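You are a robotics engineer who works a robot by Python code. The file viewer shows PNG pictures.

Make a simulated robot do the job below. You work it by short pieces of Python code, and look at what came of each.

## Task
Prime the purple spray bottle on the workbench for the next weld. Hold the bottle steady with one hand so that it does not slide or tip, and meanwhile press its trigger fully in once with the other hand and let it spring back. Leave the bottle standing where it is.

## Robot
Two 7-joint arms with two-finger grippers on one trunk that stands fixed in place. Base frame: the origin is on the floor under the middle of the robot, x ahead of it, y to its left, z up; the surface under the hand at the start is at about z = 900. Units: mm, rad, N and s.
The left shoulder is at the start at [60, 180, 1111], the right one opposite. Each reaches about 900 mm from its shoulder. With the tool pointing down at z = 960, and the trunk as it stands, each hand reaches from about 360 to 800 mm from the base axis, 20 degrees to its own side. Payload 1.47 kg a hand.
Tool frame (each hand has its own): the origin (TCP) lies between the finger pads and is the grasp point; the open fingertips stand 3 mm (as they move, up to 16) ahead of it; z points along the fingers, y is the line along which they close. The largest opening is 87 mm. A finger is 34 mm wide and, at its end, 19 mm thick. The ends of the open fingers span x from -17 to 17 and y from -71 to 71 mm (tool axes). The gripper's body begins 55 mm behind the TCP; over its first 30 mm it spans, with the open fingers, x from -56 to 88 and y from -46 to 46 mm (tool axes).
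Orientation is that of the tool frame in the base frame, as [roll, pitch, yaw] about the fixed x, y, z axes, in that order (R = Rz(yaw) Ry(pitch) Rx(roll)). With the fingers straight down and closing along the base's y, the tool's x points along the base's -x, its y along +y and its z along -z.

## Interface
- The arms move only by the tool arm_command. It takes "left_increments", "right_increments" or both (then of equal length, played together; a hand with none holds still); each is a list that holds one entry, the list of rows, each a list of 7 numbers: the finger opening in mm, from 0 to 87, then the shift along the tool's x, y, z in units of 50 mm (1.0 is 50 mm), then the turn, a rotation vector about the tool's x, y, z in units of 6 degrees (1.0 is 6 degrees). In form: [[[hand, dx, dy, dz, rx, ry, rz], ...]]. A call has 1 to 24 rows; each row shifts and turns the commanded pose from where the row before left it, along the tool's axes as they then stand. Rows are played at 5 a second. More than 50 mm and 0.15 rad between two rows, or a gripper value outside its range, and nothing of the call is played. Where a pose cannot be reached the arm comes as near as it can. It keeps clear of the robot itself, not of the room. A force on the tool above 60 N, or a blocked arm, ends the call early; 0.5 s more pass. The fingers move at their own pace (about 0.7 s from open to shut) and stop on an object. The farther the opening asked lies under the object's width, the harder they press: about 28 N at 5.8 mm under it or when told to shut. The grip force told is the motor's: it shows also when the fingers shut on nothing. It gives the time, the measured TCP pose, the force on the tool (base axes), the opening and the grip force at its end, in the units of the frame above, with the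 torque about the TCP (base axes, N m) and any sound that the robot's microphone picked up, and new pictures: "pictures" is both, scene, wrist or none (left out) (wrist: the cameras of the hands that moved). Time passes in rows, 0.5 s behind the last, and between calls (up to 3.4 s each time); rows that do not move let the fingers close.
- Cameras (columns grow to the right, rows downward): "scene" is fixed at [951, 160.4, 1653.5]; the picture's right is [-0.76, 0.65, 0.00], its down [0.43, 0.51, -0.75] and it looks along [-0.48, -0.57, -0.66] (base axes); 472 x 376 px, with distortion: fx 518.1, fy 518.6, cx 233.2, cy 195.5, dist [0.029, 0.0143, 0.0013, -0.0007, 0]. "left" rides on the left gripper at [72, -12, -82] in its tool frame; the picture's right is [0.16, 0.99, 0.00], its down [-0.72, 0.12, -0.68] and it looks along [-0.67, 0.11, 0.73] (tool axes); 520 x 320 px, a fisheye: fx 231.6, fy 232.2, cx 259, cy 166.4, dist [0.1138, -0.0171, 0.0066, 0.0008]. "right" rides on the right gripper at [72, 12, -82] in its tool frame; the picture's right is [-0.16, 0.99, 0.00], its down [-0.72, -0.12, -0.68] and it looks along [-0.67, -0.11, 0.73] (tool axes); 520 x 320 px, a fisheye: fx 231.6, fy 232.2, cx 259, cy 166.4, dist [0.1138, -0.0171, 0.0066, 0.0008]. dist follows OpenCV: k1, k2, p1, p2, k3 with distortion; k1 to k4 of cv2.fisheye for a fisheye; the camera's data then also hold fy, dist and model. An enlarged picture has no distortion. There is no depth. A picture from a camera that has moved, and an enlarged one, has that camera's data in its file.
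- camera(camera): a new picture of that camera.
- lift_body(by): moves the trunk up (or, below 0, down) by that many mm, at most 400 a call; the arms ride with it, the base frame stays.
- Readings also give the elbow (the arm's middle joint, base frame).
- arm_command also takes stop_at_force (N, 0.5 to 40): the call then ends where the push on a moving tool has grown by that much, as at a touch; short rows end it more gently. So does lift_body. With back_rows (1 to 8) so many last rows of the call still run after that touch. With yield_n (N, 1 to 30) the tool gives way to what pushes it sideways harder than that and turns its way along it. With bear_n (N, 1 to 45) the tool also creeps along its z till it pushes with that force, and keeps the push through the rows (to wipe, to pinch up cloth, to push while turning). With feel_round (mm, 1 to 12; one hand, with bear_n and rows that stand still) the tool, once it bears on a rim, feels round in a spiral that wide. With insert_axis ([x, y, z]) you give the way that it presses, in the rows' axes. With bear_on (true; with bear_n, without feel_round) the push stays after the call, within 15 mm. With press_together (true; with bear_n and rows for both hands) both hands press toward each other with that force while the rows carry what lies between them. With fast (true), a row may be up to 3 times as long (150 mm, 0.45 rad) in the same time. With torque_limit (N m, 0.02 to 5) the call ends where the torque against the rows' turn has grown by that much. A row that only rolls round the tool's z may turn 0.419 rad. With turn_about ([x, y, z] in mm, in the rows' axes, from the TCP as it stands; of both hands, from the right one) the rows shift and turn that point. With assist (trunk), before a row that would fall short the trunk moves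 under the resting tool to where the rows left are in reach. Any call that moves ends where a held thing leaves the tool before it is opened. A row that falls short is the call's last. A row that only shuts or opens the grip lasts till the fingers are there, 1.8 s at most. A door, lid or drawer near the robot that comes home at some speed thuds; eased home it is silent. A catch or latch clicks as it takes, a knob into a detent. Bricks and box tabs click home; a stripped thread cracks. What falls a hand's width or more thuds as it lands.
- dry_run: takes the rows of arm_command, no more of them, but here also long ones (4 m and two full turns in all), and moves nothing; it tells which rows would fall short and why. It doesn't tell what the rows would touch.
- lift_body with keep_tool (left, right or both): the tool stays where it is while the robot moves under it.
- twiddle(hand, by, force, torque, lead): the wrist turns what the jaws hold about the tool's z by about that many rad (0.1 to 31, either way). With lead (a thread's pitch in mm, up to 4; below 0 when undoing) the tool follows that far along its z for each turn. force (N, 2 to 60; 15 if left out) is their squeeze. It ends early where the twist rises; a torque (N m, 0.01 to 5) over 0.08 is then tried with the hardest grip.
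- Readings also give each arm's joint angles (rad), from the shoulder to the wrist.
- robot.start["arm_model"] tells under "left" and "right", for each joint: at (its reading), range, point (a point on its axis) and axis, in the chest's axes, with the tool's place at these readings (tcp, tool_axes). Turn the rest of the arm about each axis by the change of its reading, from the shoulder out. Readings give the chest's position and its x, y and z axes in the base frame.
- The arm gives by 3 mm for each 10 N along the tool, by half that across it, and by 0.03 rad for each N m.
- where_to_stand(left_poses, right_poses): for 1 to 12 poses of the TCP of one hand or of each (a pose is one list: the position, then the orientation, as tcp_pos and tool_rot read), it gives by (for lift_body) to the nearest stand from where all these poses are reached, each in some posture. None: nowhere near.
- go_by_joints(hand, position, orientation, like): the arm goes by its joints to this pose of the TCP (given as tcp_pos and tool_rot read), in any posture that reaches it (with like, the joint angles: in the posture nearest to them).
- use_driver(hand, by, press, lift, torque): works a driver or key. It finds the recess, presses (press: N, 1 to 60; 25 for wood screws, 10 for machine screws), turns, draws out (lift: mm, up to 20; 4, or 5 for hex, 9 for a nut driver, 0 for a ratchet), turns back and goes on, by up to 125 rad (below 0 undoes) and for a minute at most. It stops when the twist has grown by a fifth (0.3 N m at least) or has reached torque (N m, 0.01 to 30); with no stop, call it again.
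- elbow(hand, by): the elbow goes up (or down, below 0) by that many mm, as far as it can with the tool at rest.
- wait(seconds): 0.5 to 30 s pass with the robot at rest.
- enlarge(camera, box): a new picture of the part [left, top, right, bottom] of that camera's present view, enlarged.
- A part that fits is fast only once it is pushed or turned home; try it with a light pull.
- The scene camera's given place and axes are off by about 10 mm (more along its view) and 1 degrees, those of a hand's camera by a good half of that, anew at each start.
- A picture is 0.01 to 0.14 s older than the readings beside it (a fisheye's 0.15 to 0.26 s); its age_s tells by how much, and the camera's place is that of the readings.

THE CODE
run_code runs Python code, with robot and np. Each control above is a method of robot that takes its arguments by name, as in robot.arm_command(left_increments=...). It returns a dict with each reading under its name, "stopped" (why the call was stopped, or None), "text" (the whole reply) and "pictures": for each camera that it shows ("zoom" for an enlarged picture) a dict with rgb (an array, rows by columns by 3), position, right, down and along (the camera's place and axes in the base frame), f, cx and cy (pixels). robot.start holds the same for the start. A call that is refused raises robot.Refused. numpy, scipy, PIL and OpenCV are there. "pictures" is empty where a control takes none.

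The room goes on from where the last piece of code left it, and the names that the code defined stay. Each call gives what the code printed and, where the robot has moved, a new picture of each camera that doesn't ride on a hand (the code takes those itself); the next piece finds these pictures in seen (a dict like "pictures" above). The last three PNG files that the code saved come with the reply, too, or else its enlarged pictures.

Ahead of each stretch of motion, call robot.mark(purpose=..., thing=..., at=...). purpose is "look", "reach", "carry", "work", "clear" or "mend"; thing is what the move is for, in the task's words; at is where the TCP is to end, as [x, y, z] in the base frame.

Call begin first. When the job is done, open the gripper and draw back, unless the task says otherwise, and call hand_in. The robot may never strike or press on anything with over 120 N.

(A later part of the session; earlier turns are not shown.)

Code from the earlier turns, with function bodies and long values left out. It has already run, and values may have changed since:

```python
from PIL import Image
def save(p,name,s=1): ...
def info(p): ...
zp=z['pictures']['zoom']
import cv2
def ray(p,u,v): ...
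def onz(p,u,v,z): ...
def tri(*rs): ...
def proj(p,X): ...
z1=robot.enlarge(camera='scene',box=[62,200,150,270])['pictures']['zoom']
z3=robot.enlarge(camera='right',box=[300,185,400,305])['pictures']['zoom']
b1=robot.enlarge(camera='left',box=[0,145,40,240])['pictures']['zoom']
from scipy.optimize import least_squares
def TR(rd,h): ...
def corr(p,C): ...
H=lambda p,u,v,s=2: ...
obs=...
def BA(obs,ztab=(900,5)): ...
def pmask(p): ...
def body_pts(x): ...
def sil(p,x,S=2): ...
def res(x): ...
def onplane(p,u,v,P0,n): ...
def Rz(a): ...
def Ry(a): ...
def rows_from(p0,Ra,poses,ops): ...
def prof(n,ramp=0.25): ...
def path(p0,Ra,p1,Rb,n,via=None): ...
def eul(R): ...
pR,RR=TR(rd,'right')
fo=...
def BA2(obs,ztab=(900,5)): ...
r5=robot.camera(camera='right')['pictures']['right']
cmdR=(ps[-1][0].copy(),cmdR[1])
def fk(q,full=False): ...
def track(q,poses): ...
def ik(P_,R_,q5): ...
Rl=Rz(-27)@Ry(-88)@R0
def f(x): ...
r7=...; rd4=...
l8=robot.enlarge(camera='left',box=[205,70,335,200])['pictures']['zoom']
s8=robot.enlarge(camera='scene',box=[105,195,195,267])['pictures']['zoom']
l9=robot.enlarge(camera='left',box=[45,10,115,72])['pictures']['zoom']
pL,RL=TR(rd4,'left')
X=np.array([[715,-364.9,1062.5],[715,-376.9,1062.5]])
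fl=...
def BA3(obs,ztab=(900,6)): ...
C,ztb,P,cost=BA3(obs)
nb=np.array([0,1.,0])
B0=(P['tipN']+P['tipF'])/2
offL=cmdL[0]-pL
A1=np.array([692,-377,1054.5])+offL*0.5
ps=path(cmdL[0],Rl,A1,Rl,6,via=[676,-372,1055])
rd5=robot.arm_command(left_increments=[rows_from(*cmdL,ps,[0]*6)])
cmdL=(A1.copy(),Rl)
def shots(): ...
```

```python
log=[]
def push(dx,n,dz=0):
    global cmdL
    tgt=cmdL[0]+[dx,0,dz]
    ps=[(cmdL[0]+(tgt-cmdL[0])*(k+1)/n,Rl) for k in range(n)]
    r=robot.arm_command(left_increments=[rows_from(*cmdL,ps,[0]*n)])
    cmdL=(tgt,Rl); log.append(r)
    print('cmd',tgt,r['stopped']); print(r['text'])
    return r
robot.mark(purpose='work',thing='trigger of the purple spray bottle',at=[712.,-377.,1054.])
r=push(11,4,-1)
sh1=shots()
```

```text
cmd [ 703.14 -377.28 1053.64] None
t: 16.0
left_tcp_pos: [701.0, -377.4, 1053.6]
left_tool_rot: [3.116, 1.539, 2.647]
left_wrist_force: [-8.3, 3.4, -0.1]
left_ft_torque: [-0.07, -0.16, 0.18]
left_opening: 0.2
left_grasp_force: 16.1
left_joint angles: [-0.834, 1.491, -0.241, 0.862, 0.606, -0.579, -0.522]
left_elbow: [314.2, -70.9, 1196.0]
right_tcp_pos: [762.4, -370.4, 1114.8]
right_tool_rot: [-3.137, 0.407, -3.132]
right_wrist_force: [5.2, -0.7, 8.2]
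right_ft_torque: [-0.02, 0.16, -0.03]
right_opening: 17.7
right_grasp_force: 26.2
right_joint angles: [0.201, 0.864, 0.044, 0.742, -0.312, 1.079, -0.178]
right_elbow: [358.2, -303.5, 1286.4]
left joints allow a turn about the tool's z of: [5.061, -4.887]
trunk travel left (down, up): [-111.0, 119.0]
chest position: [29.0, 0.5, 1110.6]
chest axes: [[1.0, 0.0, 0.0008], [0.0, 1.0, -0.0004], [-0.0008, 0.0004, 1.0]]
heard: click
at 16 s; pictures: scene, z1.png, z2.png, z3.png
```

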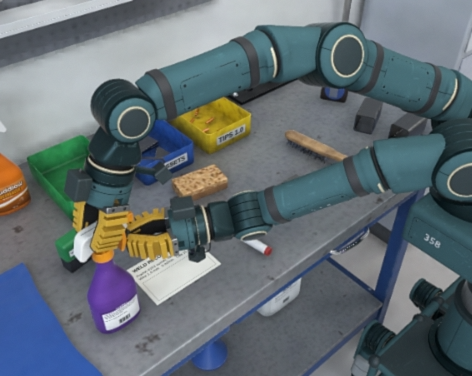

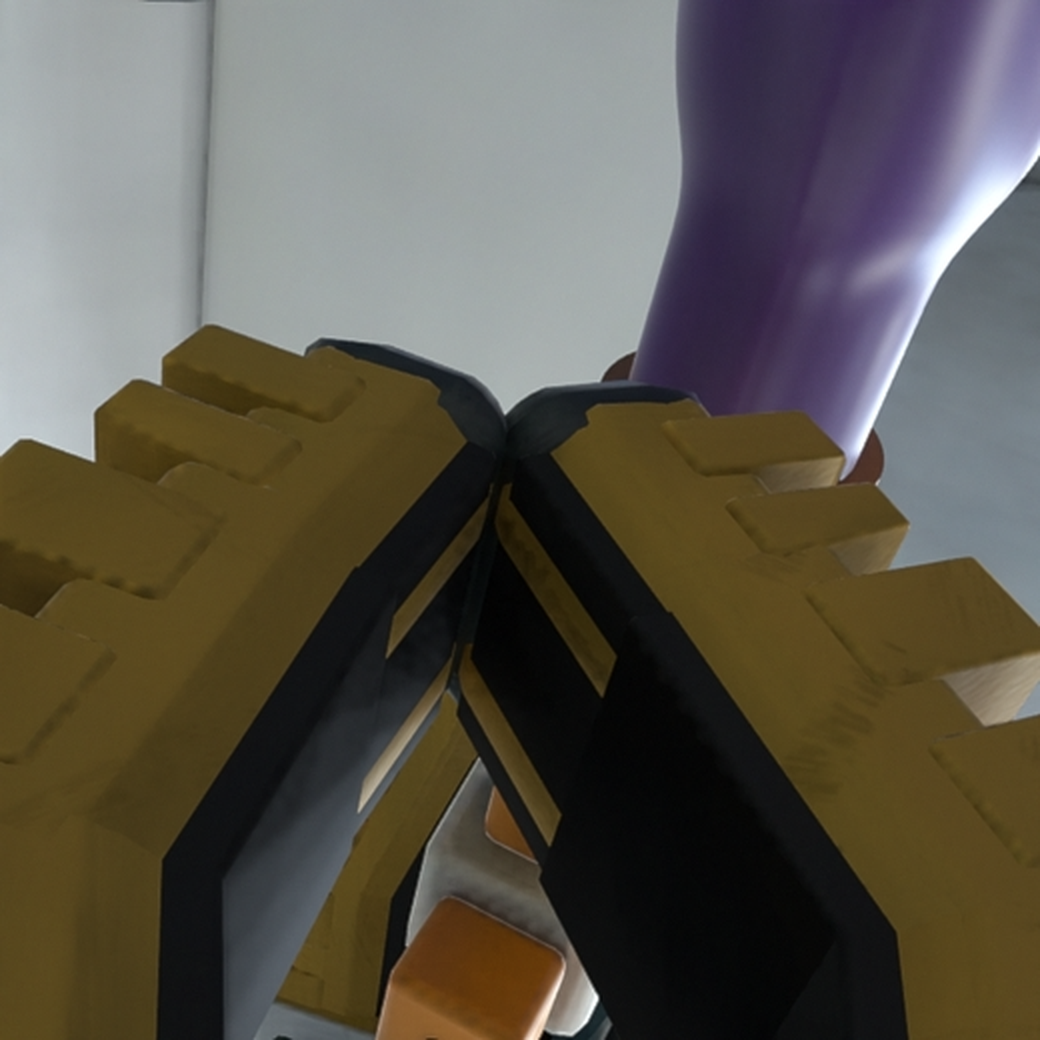

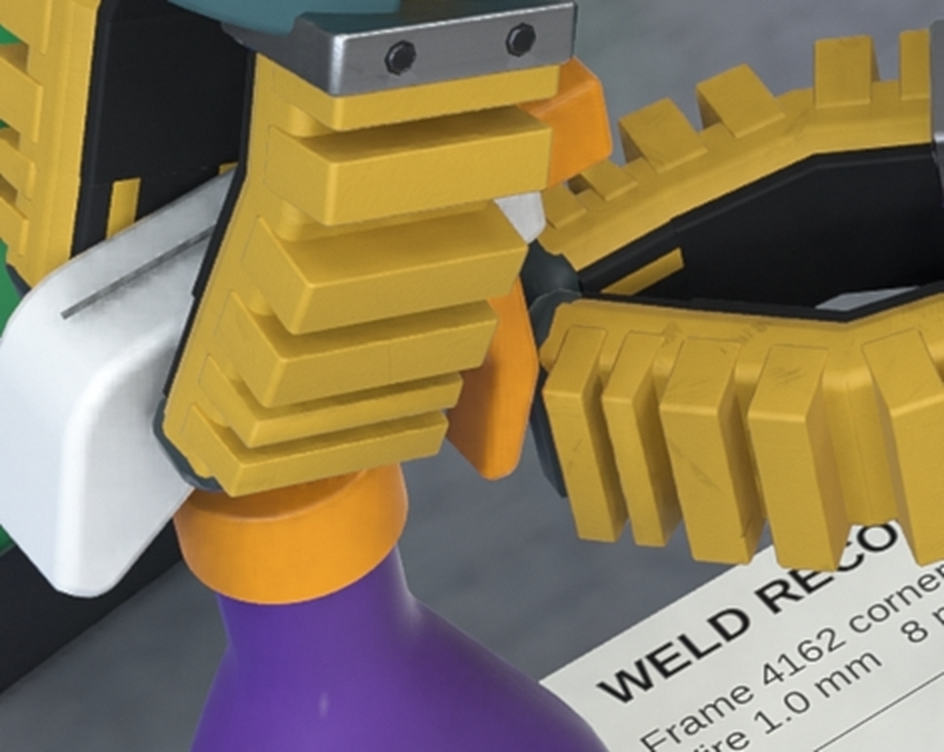

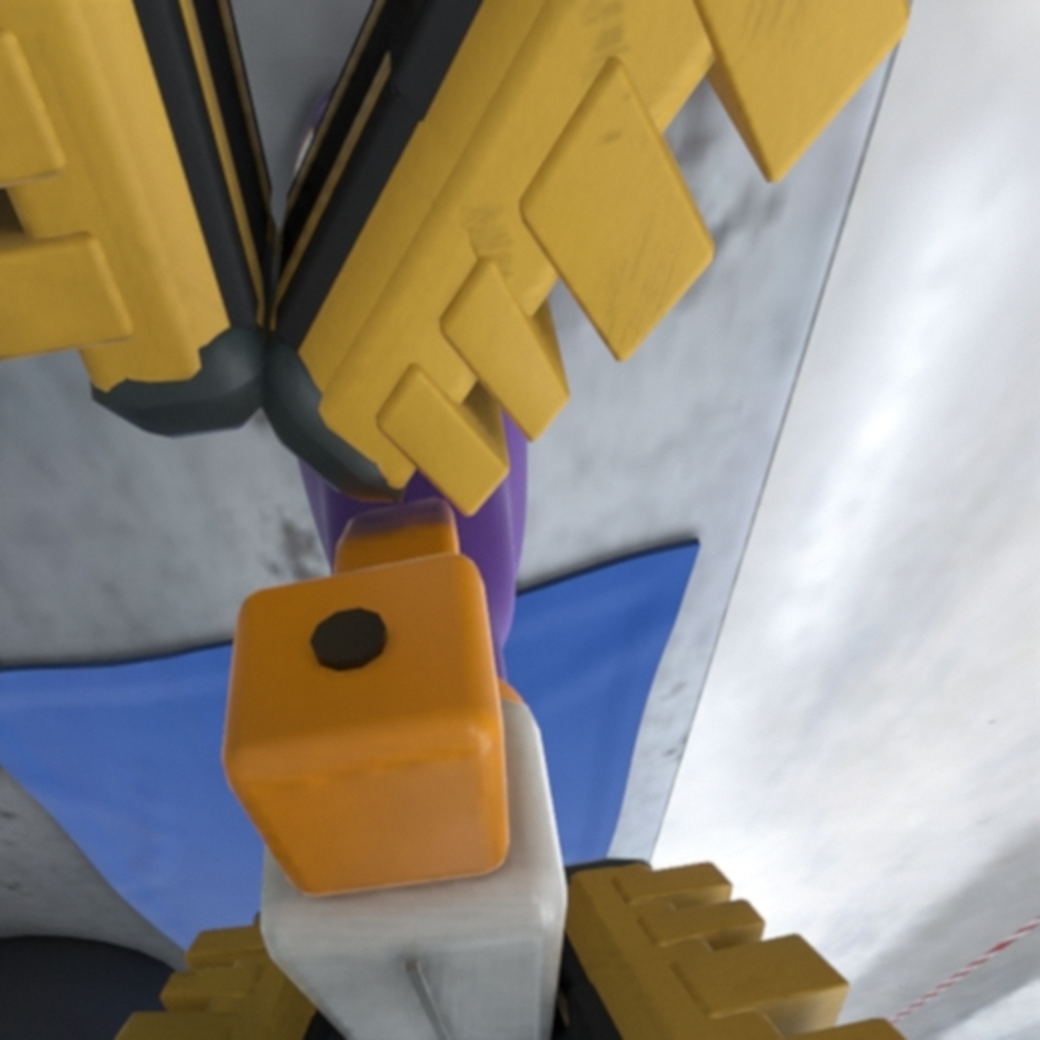

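```python
r=push(4,2)
sh2=shots()
```

```text
cmd [ 707.14 -377.28 1053.64] None
t: 16.6
left_tcp_pos: [702.8, -377.9, 1054.6]
left_tool_rot: [3.103, 1.538, 2.636]
left_wrist_force: [-10.1, 1.8, -0.9]
left_ft_torque: [-0.02, -0.15, 0.16]
left_opening: 0.2
left_grasp_force: 17.6
left_joint angles: [-0.831, 1.496, -0.241, 0.846, 0.609, -0.571, -0.527]
left_elbow: [315.8, -74.0, 1190.1]
right_tcp_pos: [762.5, -370.2, 1114.7]
right_tool_rot: [-3.137, 0.407, -3.131]
right_wrist_force: [6.3, -0.3, 8.3]
right_ft_torque: [-0.04, 0.15, -0.01]
right_opening: 17.4
right_grasp_force: 26.7
right_joint angles: [0.201, 0.864, 0.044, 0.742, -0.312, 1.079, -0.178]
right_elbow: [358.2, -303.5, 1286.4]
left joints allow a turn about the tool's z of: [5.236, -4.887]
trunk travel left (down, up): [-111.0, 119.0]
chest position: [28.9, 0.4, 1110.6]
chest axes: [[1.0, 0.0, 0.0009], [0.0, 1.0, -0.0003], [-0.0009, 0.0003, 1.0]]
at 17 s; pictures: scene, z1.png, z2.png, z3.png
```

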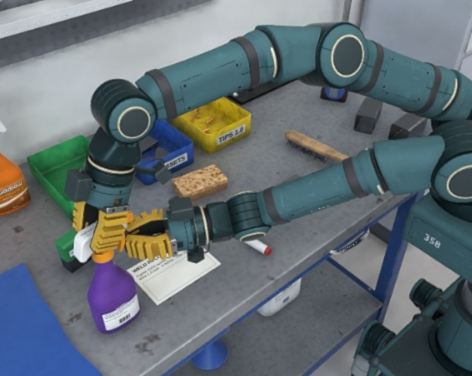

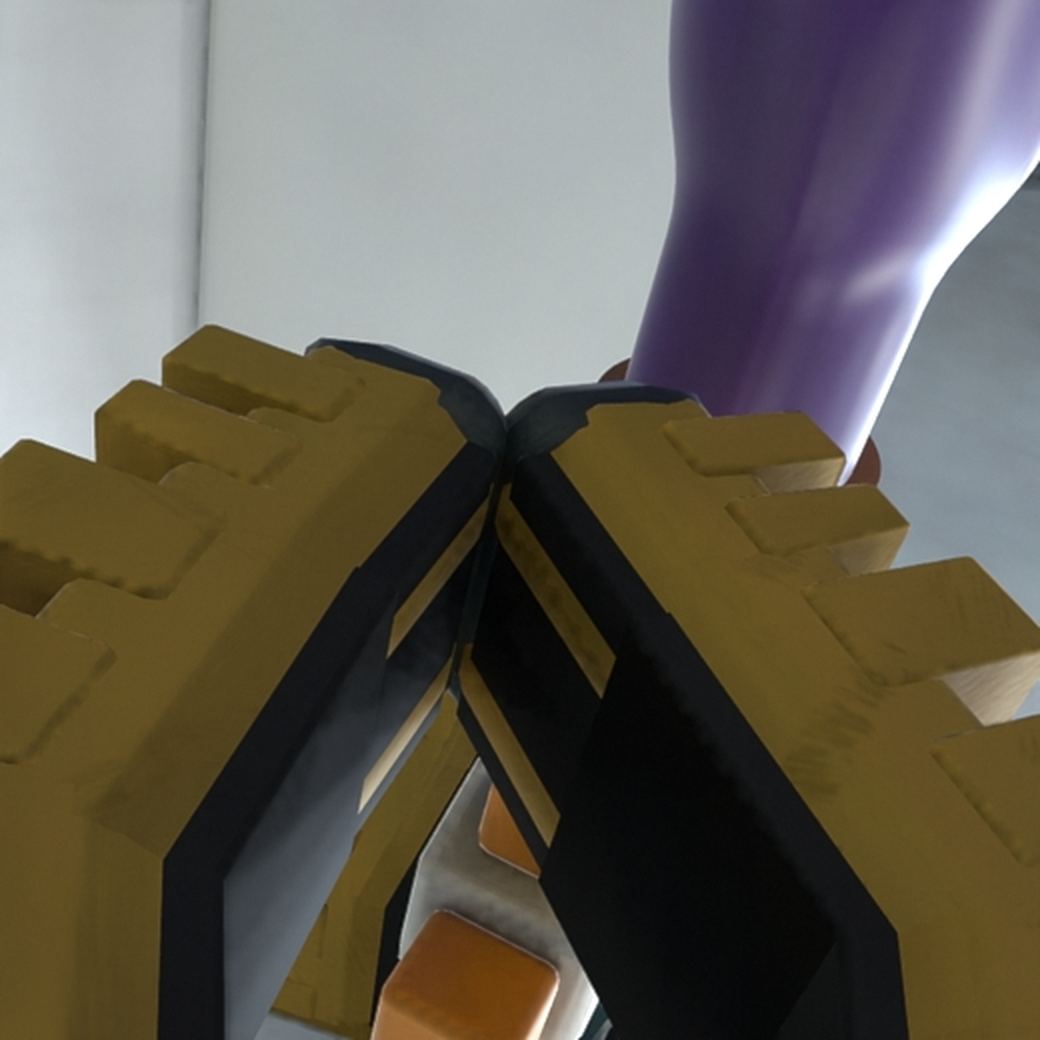

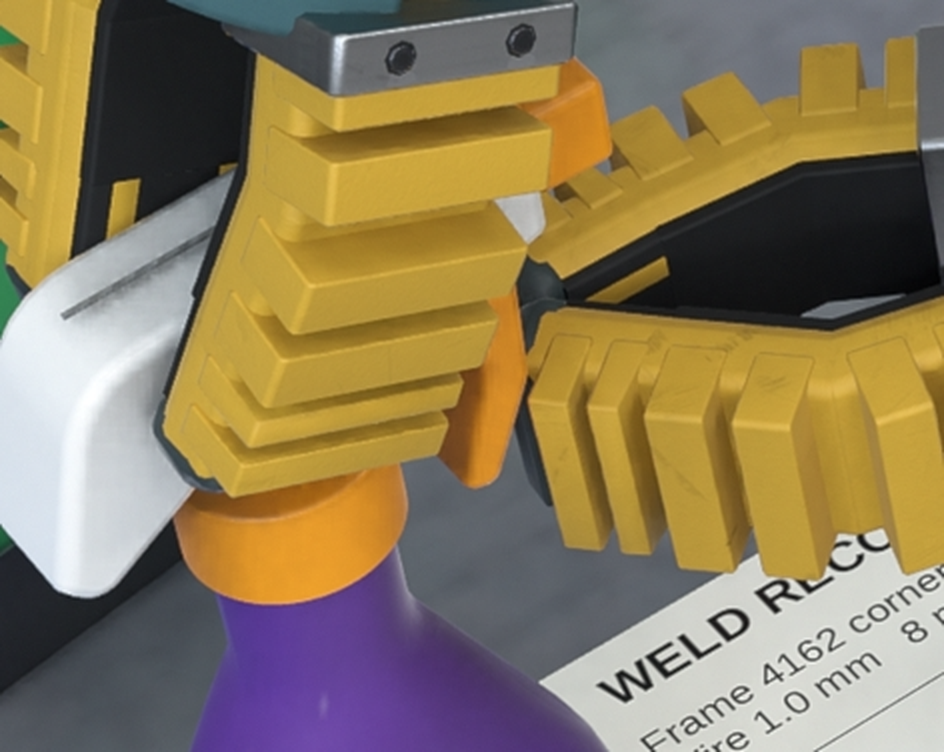

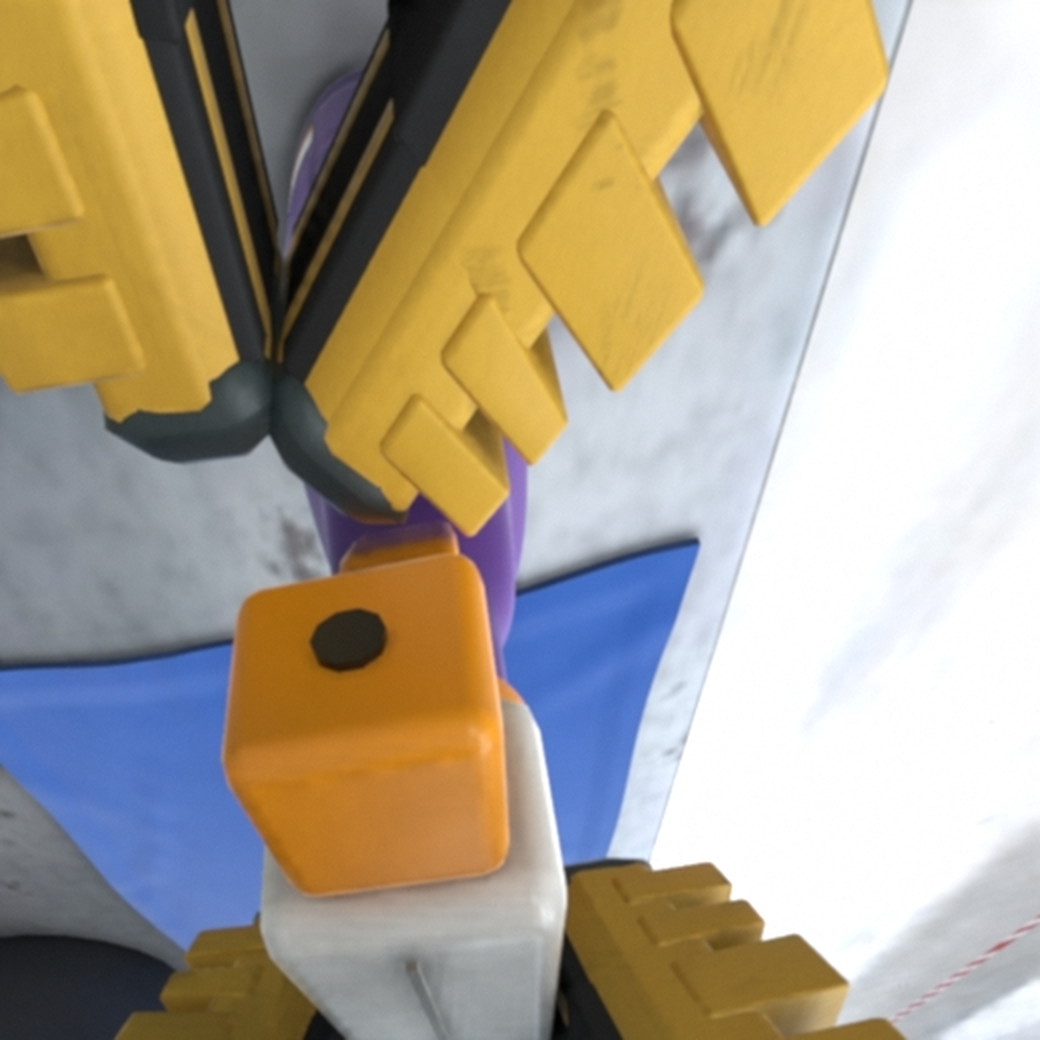

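```python
r=push(5,2)
sh3=shots()
```

```text
cmd [ 712.14 -377.28 1053.64] None
t: 18.1
left_tcp_pos: [707.5, -378.6, 1054.7]
left_tool_rot: [3.012, 1.543, 2.545]
left_wrist_force: [-12.9, 3.0, 1.2]
left_ft_torque: [-0.01, -0.19, 0.23]
left_opening: 0.2
left_grasp_force: 16.3
left_joint angles: [-0.826, 1.511, -0.244, 0.813, 0.62, -0.562, -0.541]
left_elbow: [317.4, -69.7, 1185.8]
right_tcp_pos: [763.2, -370.7, 1113.5]
right_tool_rot: [-3.137, 0.41, -3.129]
right_wrist_force: [8.4, -4.4, 8.1]
right_ft_torque: [-0.04, -0.05, 0.02]
right_opening: 17.9
right_grasp_force: 25.0
right_joint angles: [0.202, 0.867, 0.045, 0.738, -0.312, 1.077, -0.182]
right_elbow: [358.2, -303.5, 1286.4]
left joints allow a turn about the tool's z of: [5.236, -4.887]
trunk travel left (down, up): [-111.0, 119.0]
chest position: [28.8, 0.4, 1110.6]
chest axes: [[1.0, 0.0, 0.001], [0.0, 1.0, -0.0003], [-0.001, 0.0003, 1.0]]
at 18 s; pictures: scene, z1.png, z2.png, z3.png
```

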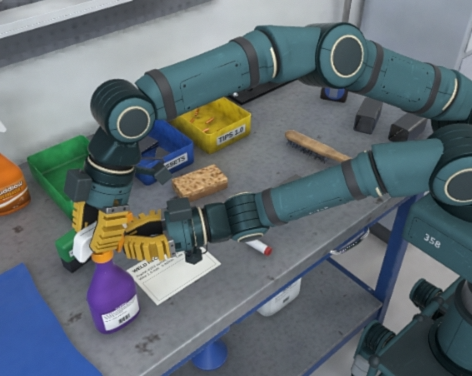

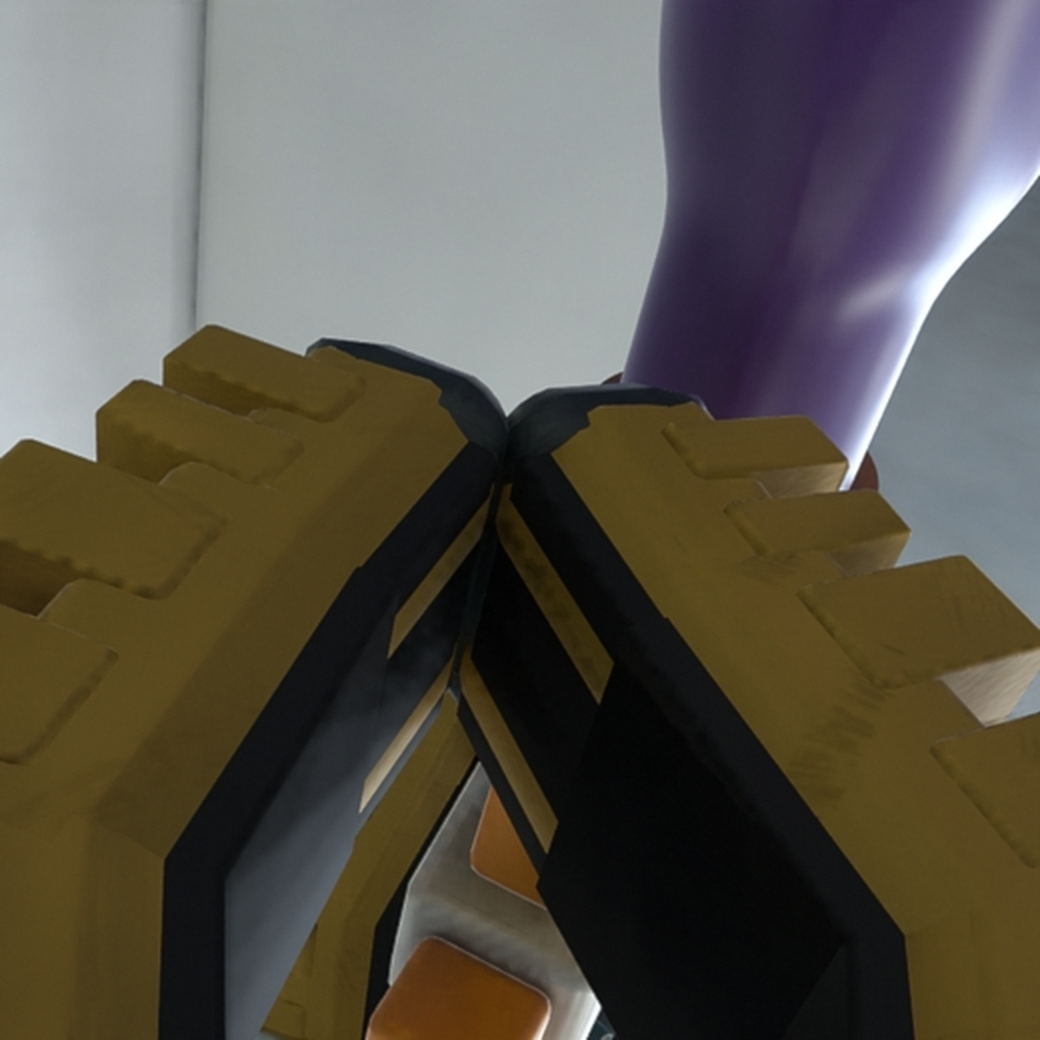

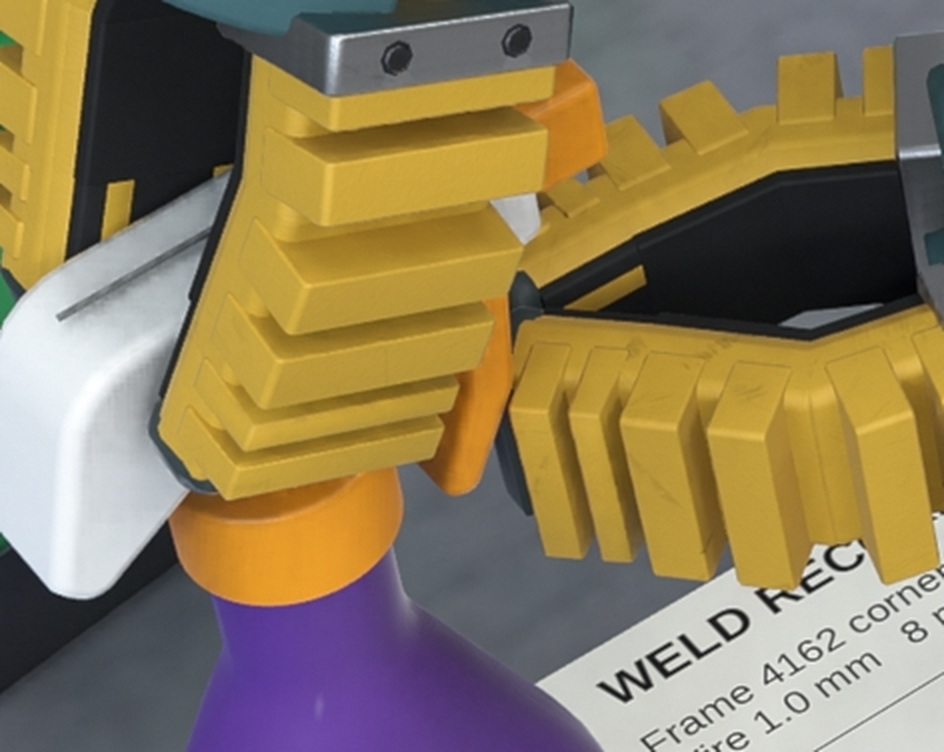

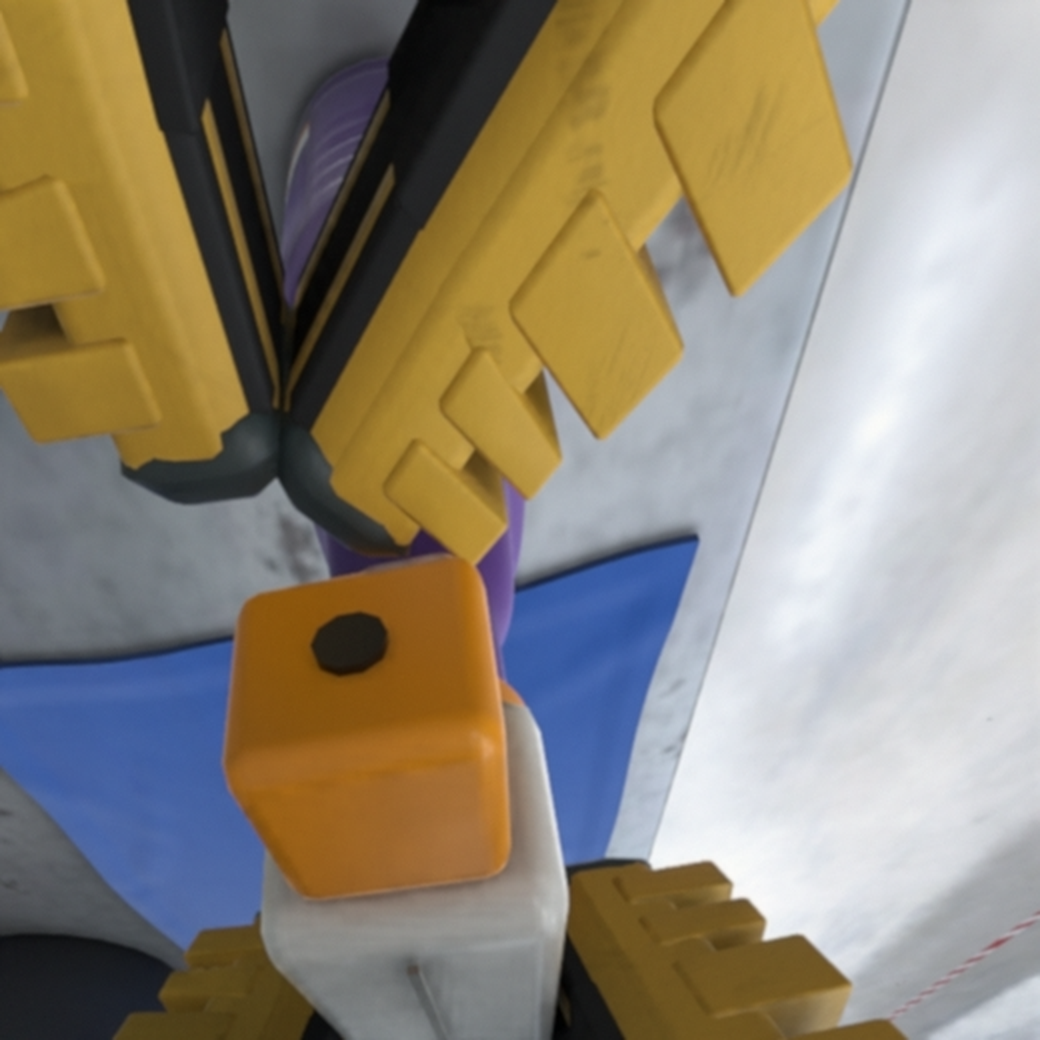

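```python
r=push(4,2)
sh4=shots()
im=np.hstack([cv2.resize(s[1]['rgb'][130:320,150:310],None,fx=2.5,fy=2.5,interpolation=cv2.INTER_CUBIC) for s in (sh2,sh3,sh4)])
Image.fromarray(im).save('z1.png')
```

```text
cmd [ 716.14 -377.28 1053.64] None
t: 19.1
left_tcp_pos: [711.5, -378.2, 1052.5]
left_tool_rot: [3.043, 1.543, 2.578]
left_wrist_force: [-17.1, 4.2, 0.2]
left_ft_torque: [-0.1, -0.25, 0.31]
left_opening: 0.2
left_grasp_force: 14.4
left_joint angles: [-0.82, 1.524, -0.244, 0.789, 0.63, -0.55, -0.552]
left_elbow: [314.3, -75.1, 1186.6]
right_tcp_pos: [764.5, -369.4, 1113.6]
right_tool_rot: [-3.136, 0.417, -3.132]
right_wrist_force: [14.1, -3.5, 8.0]
right_ft_torque: [-0.06, -0.08, -0.02]
right_opening: 17.0
right_grasp_force: 23.5
right_joint angles: [0.202, 0.867, 0.045, 0.738, -0.311, 1.07, -0.182]
right_elbow: [358.2, -303.5, 1286.4]
left joints allow a turn about the tool's z of: [5.411, -4.887]
trunk travel left (down, up): [-111.0, 119.0]
chest position: [29.0, 0.5, 1110.6]
chest axes: [[1.0, 0.0, 0.0008], [0.0, 1.0, -0.0004], [-0.0008, 0.0004, 1.0]]
at 19 s; pictures: scene, z2.png, z3.png, z1.png
```

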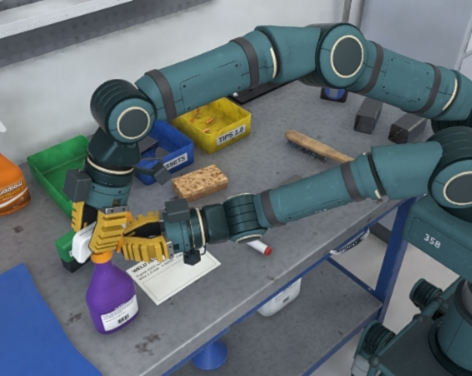

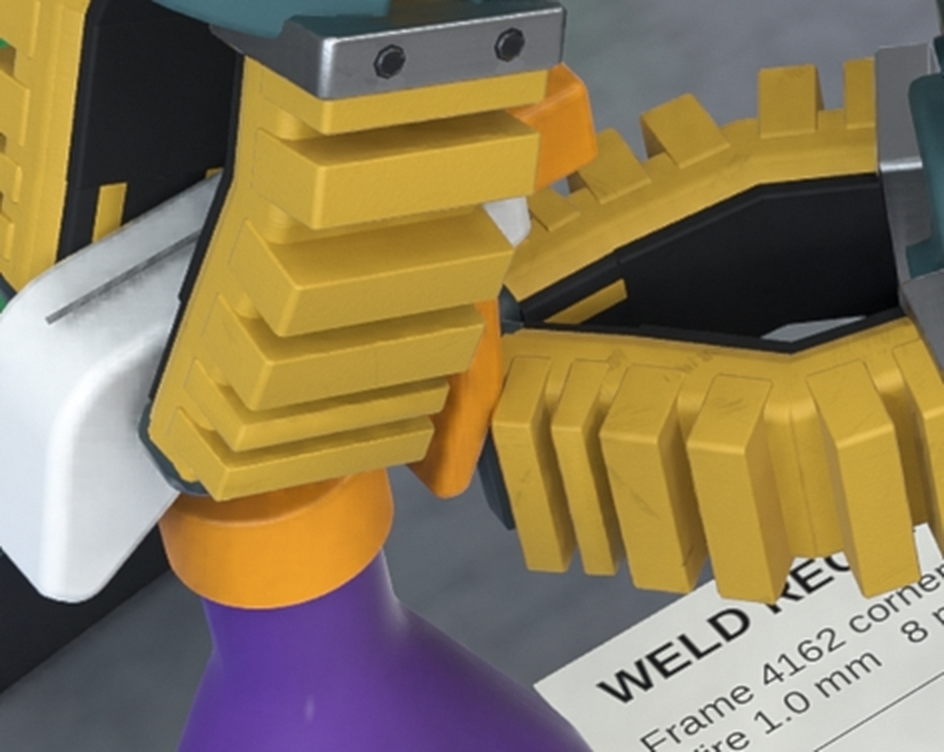

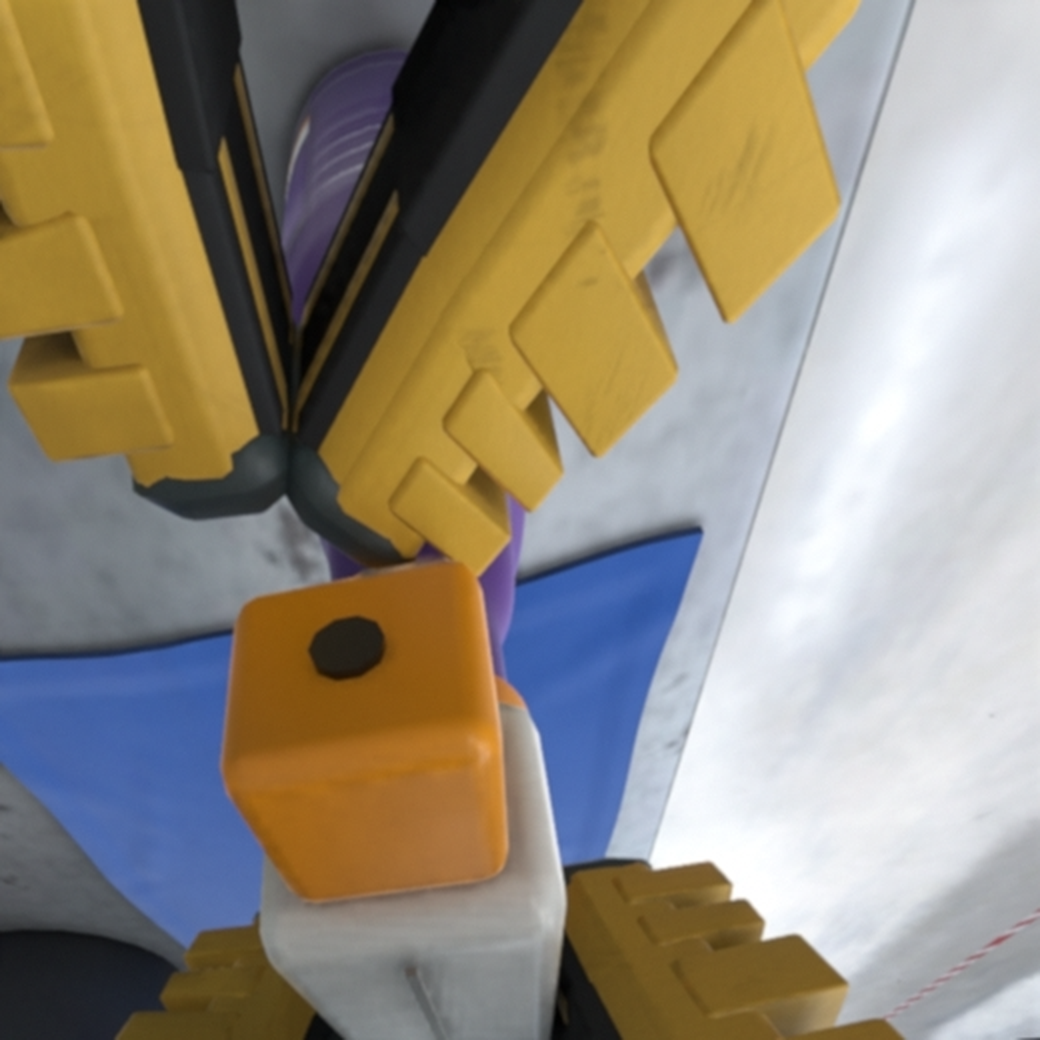

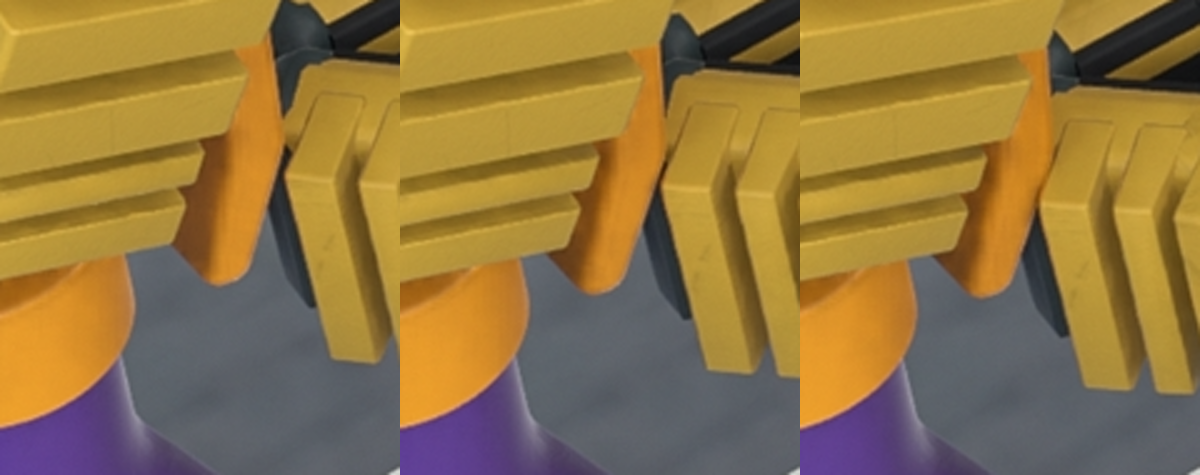

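```python
B1=np.array([686,-377.3,1054.]); B2=np.array([615,-315,1058.])
ps=[(cmdL[0]+(B1-cmdL[0])*u,Rl) for u in (0.1,0.25,0.42,0.6,0.8,1.0)]
for u in (0.08,0.2,0.36,0.54,0.72,0.86,0.95,1.0):
    ps.append(((1-u)**2*B1+2*u*(1-u)*np.array([648,-370,1055.])+u*u*B2,Rl))
ops=[0]*8+[15,35,55,75,87,87]
rows=rows_from(*cmdL,ps,ops)
d=robot.dry_run(left_increments=[rows])['text']; print(d)
if d.startswith('every row'):
    robot.mark(purpose='clear',thing='trigger of the purple spray bottle',at=[float(v) for v in B2])
    r=robot.arm_command(left_increments=[rows]); print(r['text']); cmdL=(B2,Rl)
    sh5=shots()
```

```text
every row is in reach
t: 22.3
left_tcp_pos: [615.6, -317.5, 1057.9]
left_tool_rot: [3.1, 1.538, 2.626]
left_wrist_force: [1.1, 0.7, -0.3]
left_ft_torque: [-0.02, 0.0, -0.02]
left_opening: 87.2
left_grasp_force: 0.1
left_joint angles: [-0.927, 1.21, -0.237, 1.499, 0.443, -0.89, -0.297]
left_elbow: [280.5, -48.5, 1294.0]
right_tcp_pos: [762.8, -369.2, 1114.6]
right_tool_rot: [-3.138, 0.418, -3.132]
right_wrist_force: [2.2, -1.1, 7.2]
right_ft_torque: [0.02, -0.25, 0.01]
right_opening: 18.0
right_grasp_force: 25.4
right_joint angles: [0.204, 0.855, 0.045, 0.763, -0.311, 1.058, -0.178]
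right_elbow: [354.0, -306.6, 1291.2]
left joints allow a turn about the tool's z of: [1.396, -4.887]
trunk travel left (down, up): [-111.0, 119.0]
chest position: [28.8, 0.2, 1112.3]
chest axes: [[1.0, 0.0, 0.0003], [0.0, 1.0, -0.0002], [-0.0003, 0.0002, 1.0]]
at 22 s; pictures: scene, z1.png, z2.png, z3.png
```

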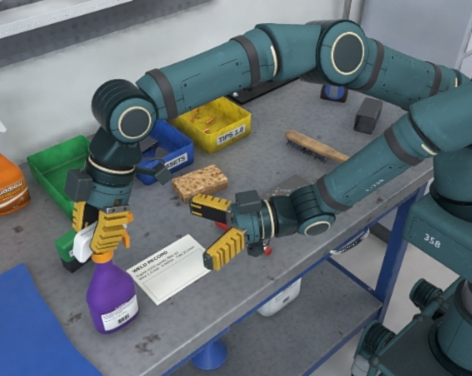

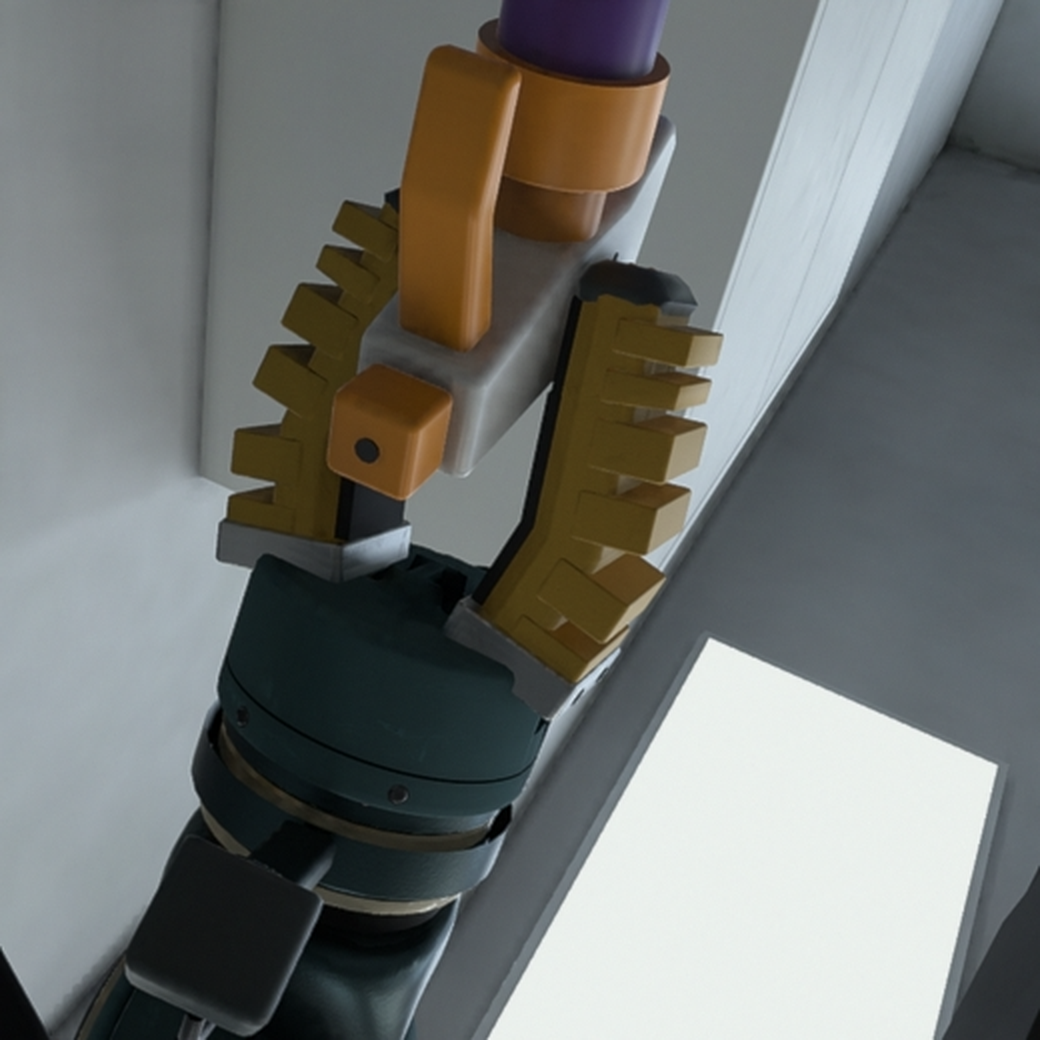

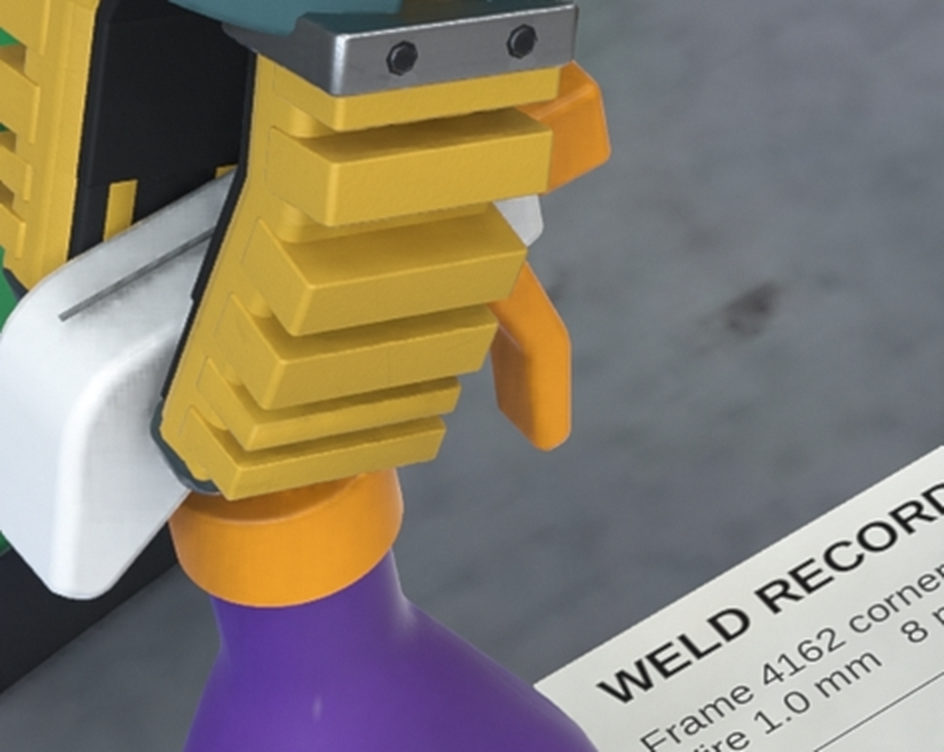

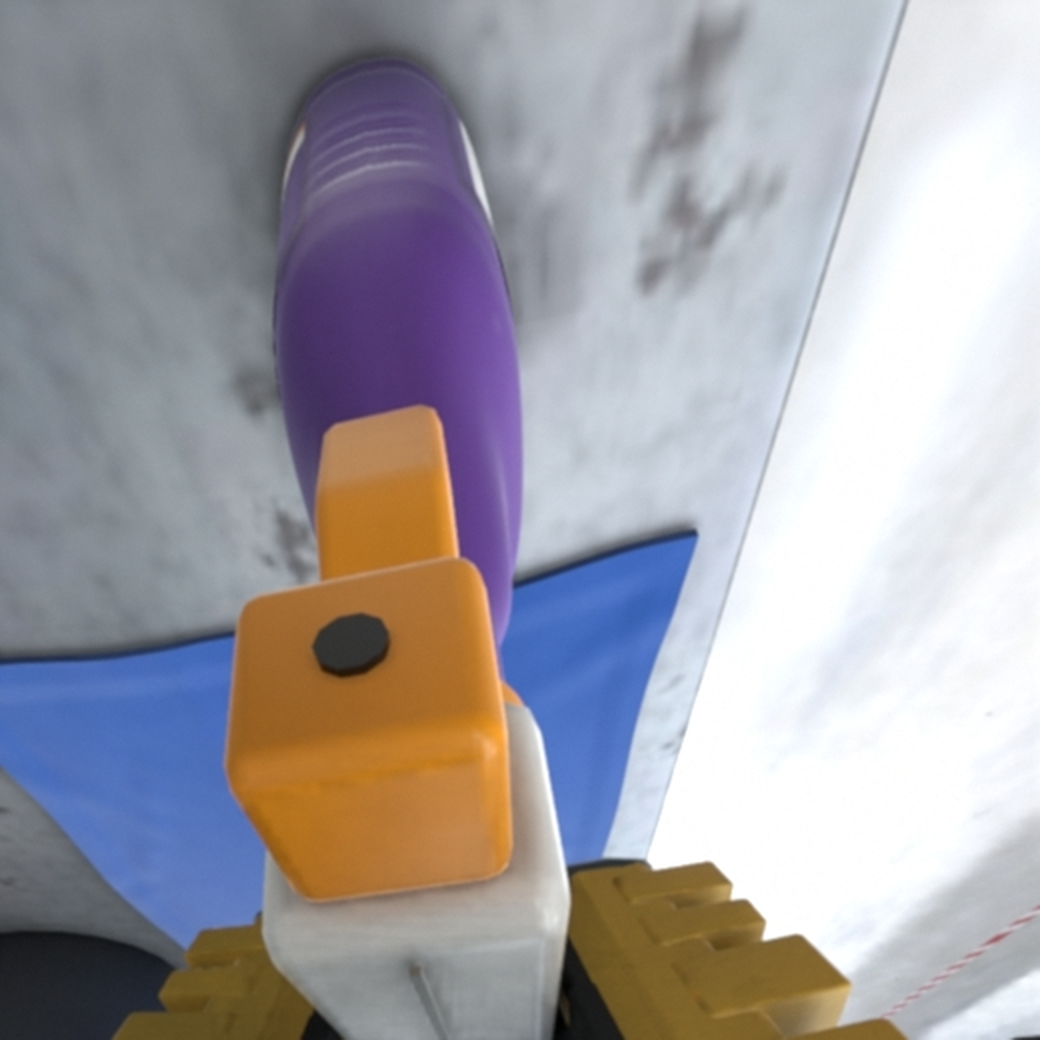

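```python
g=cmdR[0]+[0.3,0,2.0]; Rq=cmdR[1]; up=np.array([675,-372,1225.])
ps=[(g,Rq)]*5+path(g,Rq,up,Rq,9,via=g-85*Rq[:,2])
ops=[12,24,38,54,66]+[74,82]+[87]*7
rows=rows_from(*cmdR,ps,ops)
d=robot.dry_run(right_increments=[rows])['text']; print(d)
if d.startswith('every row'):
    robot.mark(purpose='clear',thing='purple spray bottle',at=[float(v) for v in up])
    r=robot.arm_command(right_increments=[rows]); print(r['text'])
    zf=robot.enlarge(camera='scene',box=[40,190,190,350])['pictures']['zoom']
    Image.fromarray(cv2.resize(np.hstack([zp['rgb'],zf['rgb'],cv2.absdiff(zp['rgb'],zf['rgb'])]),None,fx=1.3,fy=1.3)).save('o.png')
    for q in (zp,zf):
        m=pmask(q); v,u=np.nonzero(m[150:345,160:305]); print(u.mean(),v.mean())
```

```text
every row is in reach
t: 26.7
left_tcp_pos: [615.6, -317.7, 1058.0]
left_tool_rot: [3.107, 1.54, 2.634]
left_wrist_force: [-0.3, -0.2, -0.4]
left_ft_torque: [-0.04, -0.01, -0.03]
left_opening: 87.2
left_grasp_force: 0.0
left_joint angles: [-0.929, 1.208, -0.237, 1.499, 0.445, -0.89, -0.297]
left_elbow: [280.5, -48.5, 1294.0]
right_tcp_pos: [674.7, -371.6, 1224.7]
right_tool_rot: [-3.139, 0.402, -3.132]
right_wrist_force: [0.5, 0.1, -0.1]
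right_ft_torque: [-0.01, 0.0, 0.04]
right_opening: 87.1
right_grasp_force: 0.2
right_joint angles: [0.168, 0.506, 0.037, 1.066, -0.309, 1.124, -0.15]
right_elbow: [267.9, -313.9, 1382.2]
right joints allow a turn about the tool's z of: [3.491, -2.967]
trunk travel left (down, up): [-111.0, 119.0]
chest position: [29.1, -0.0, 1112.3]
chest axes: [[1.0, 0.0, 0.0], [0.0, 1.0, 0.0], [0.0, 0.0, 1.0]]
63.06986347547615 92.14217090847801
60.325565744090184 92.96971481450323
at 27 s; pictures: scene, o.png
```

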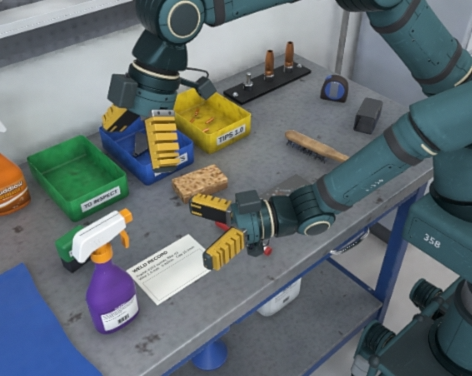

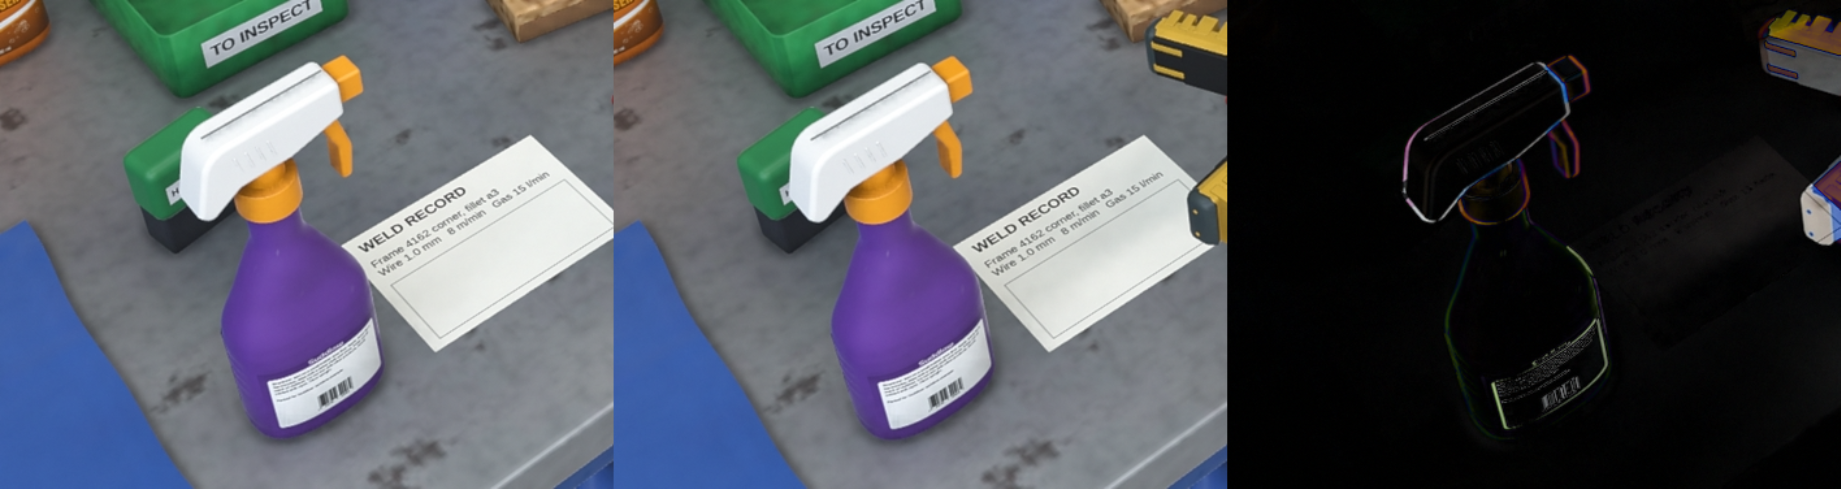

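Request:
hand_in()

```text
Handed in.
```

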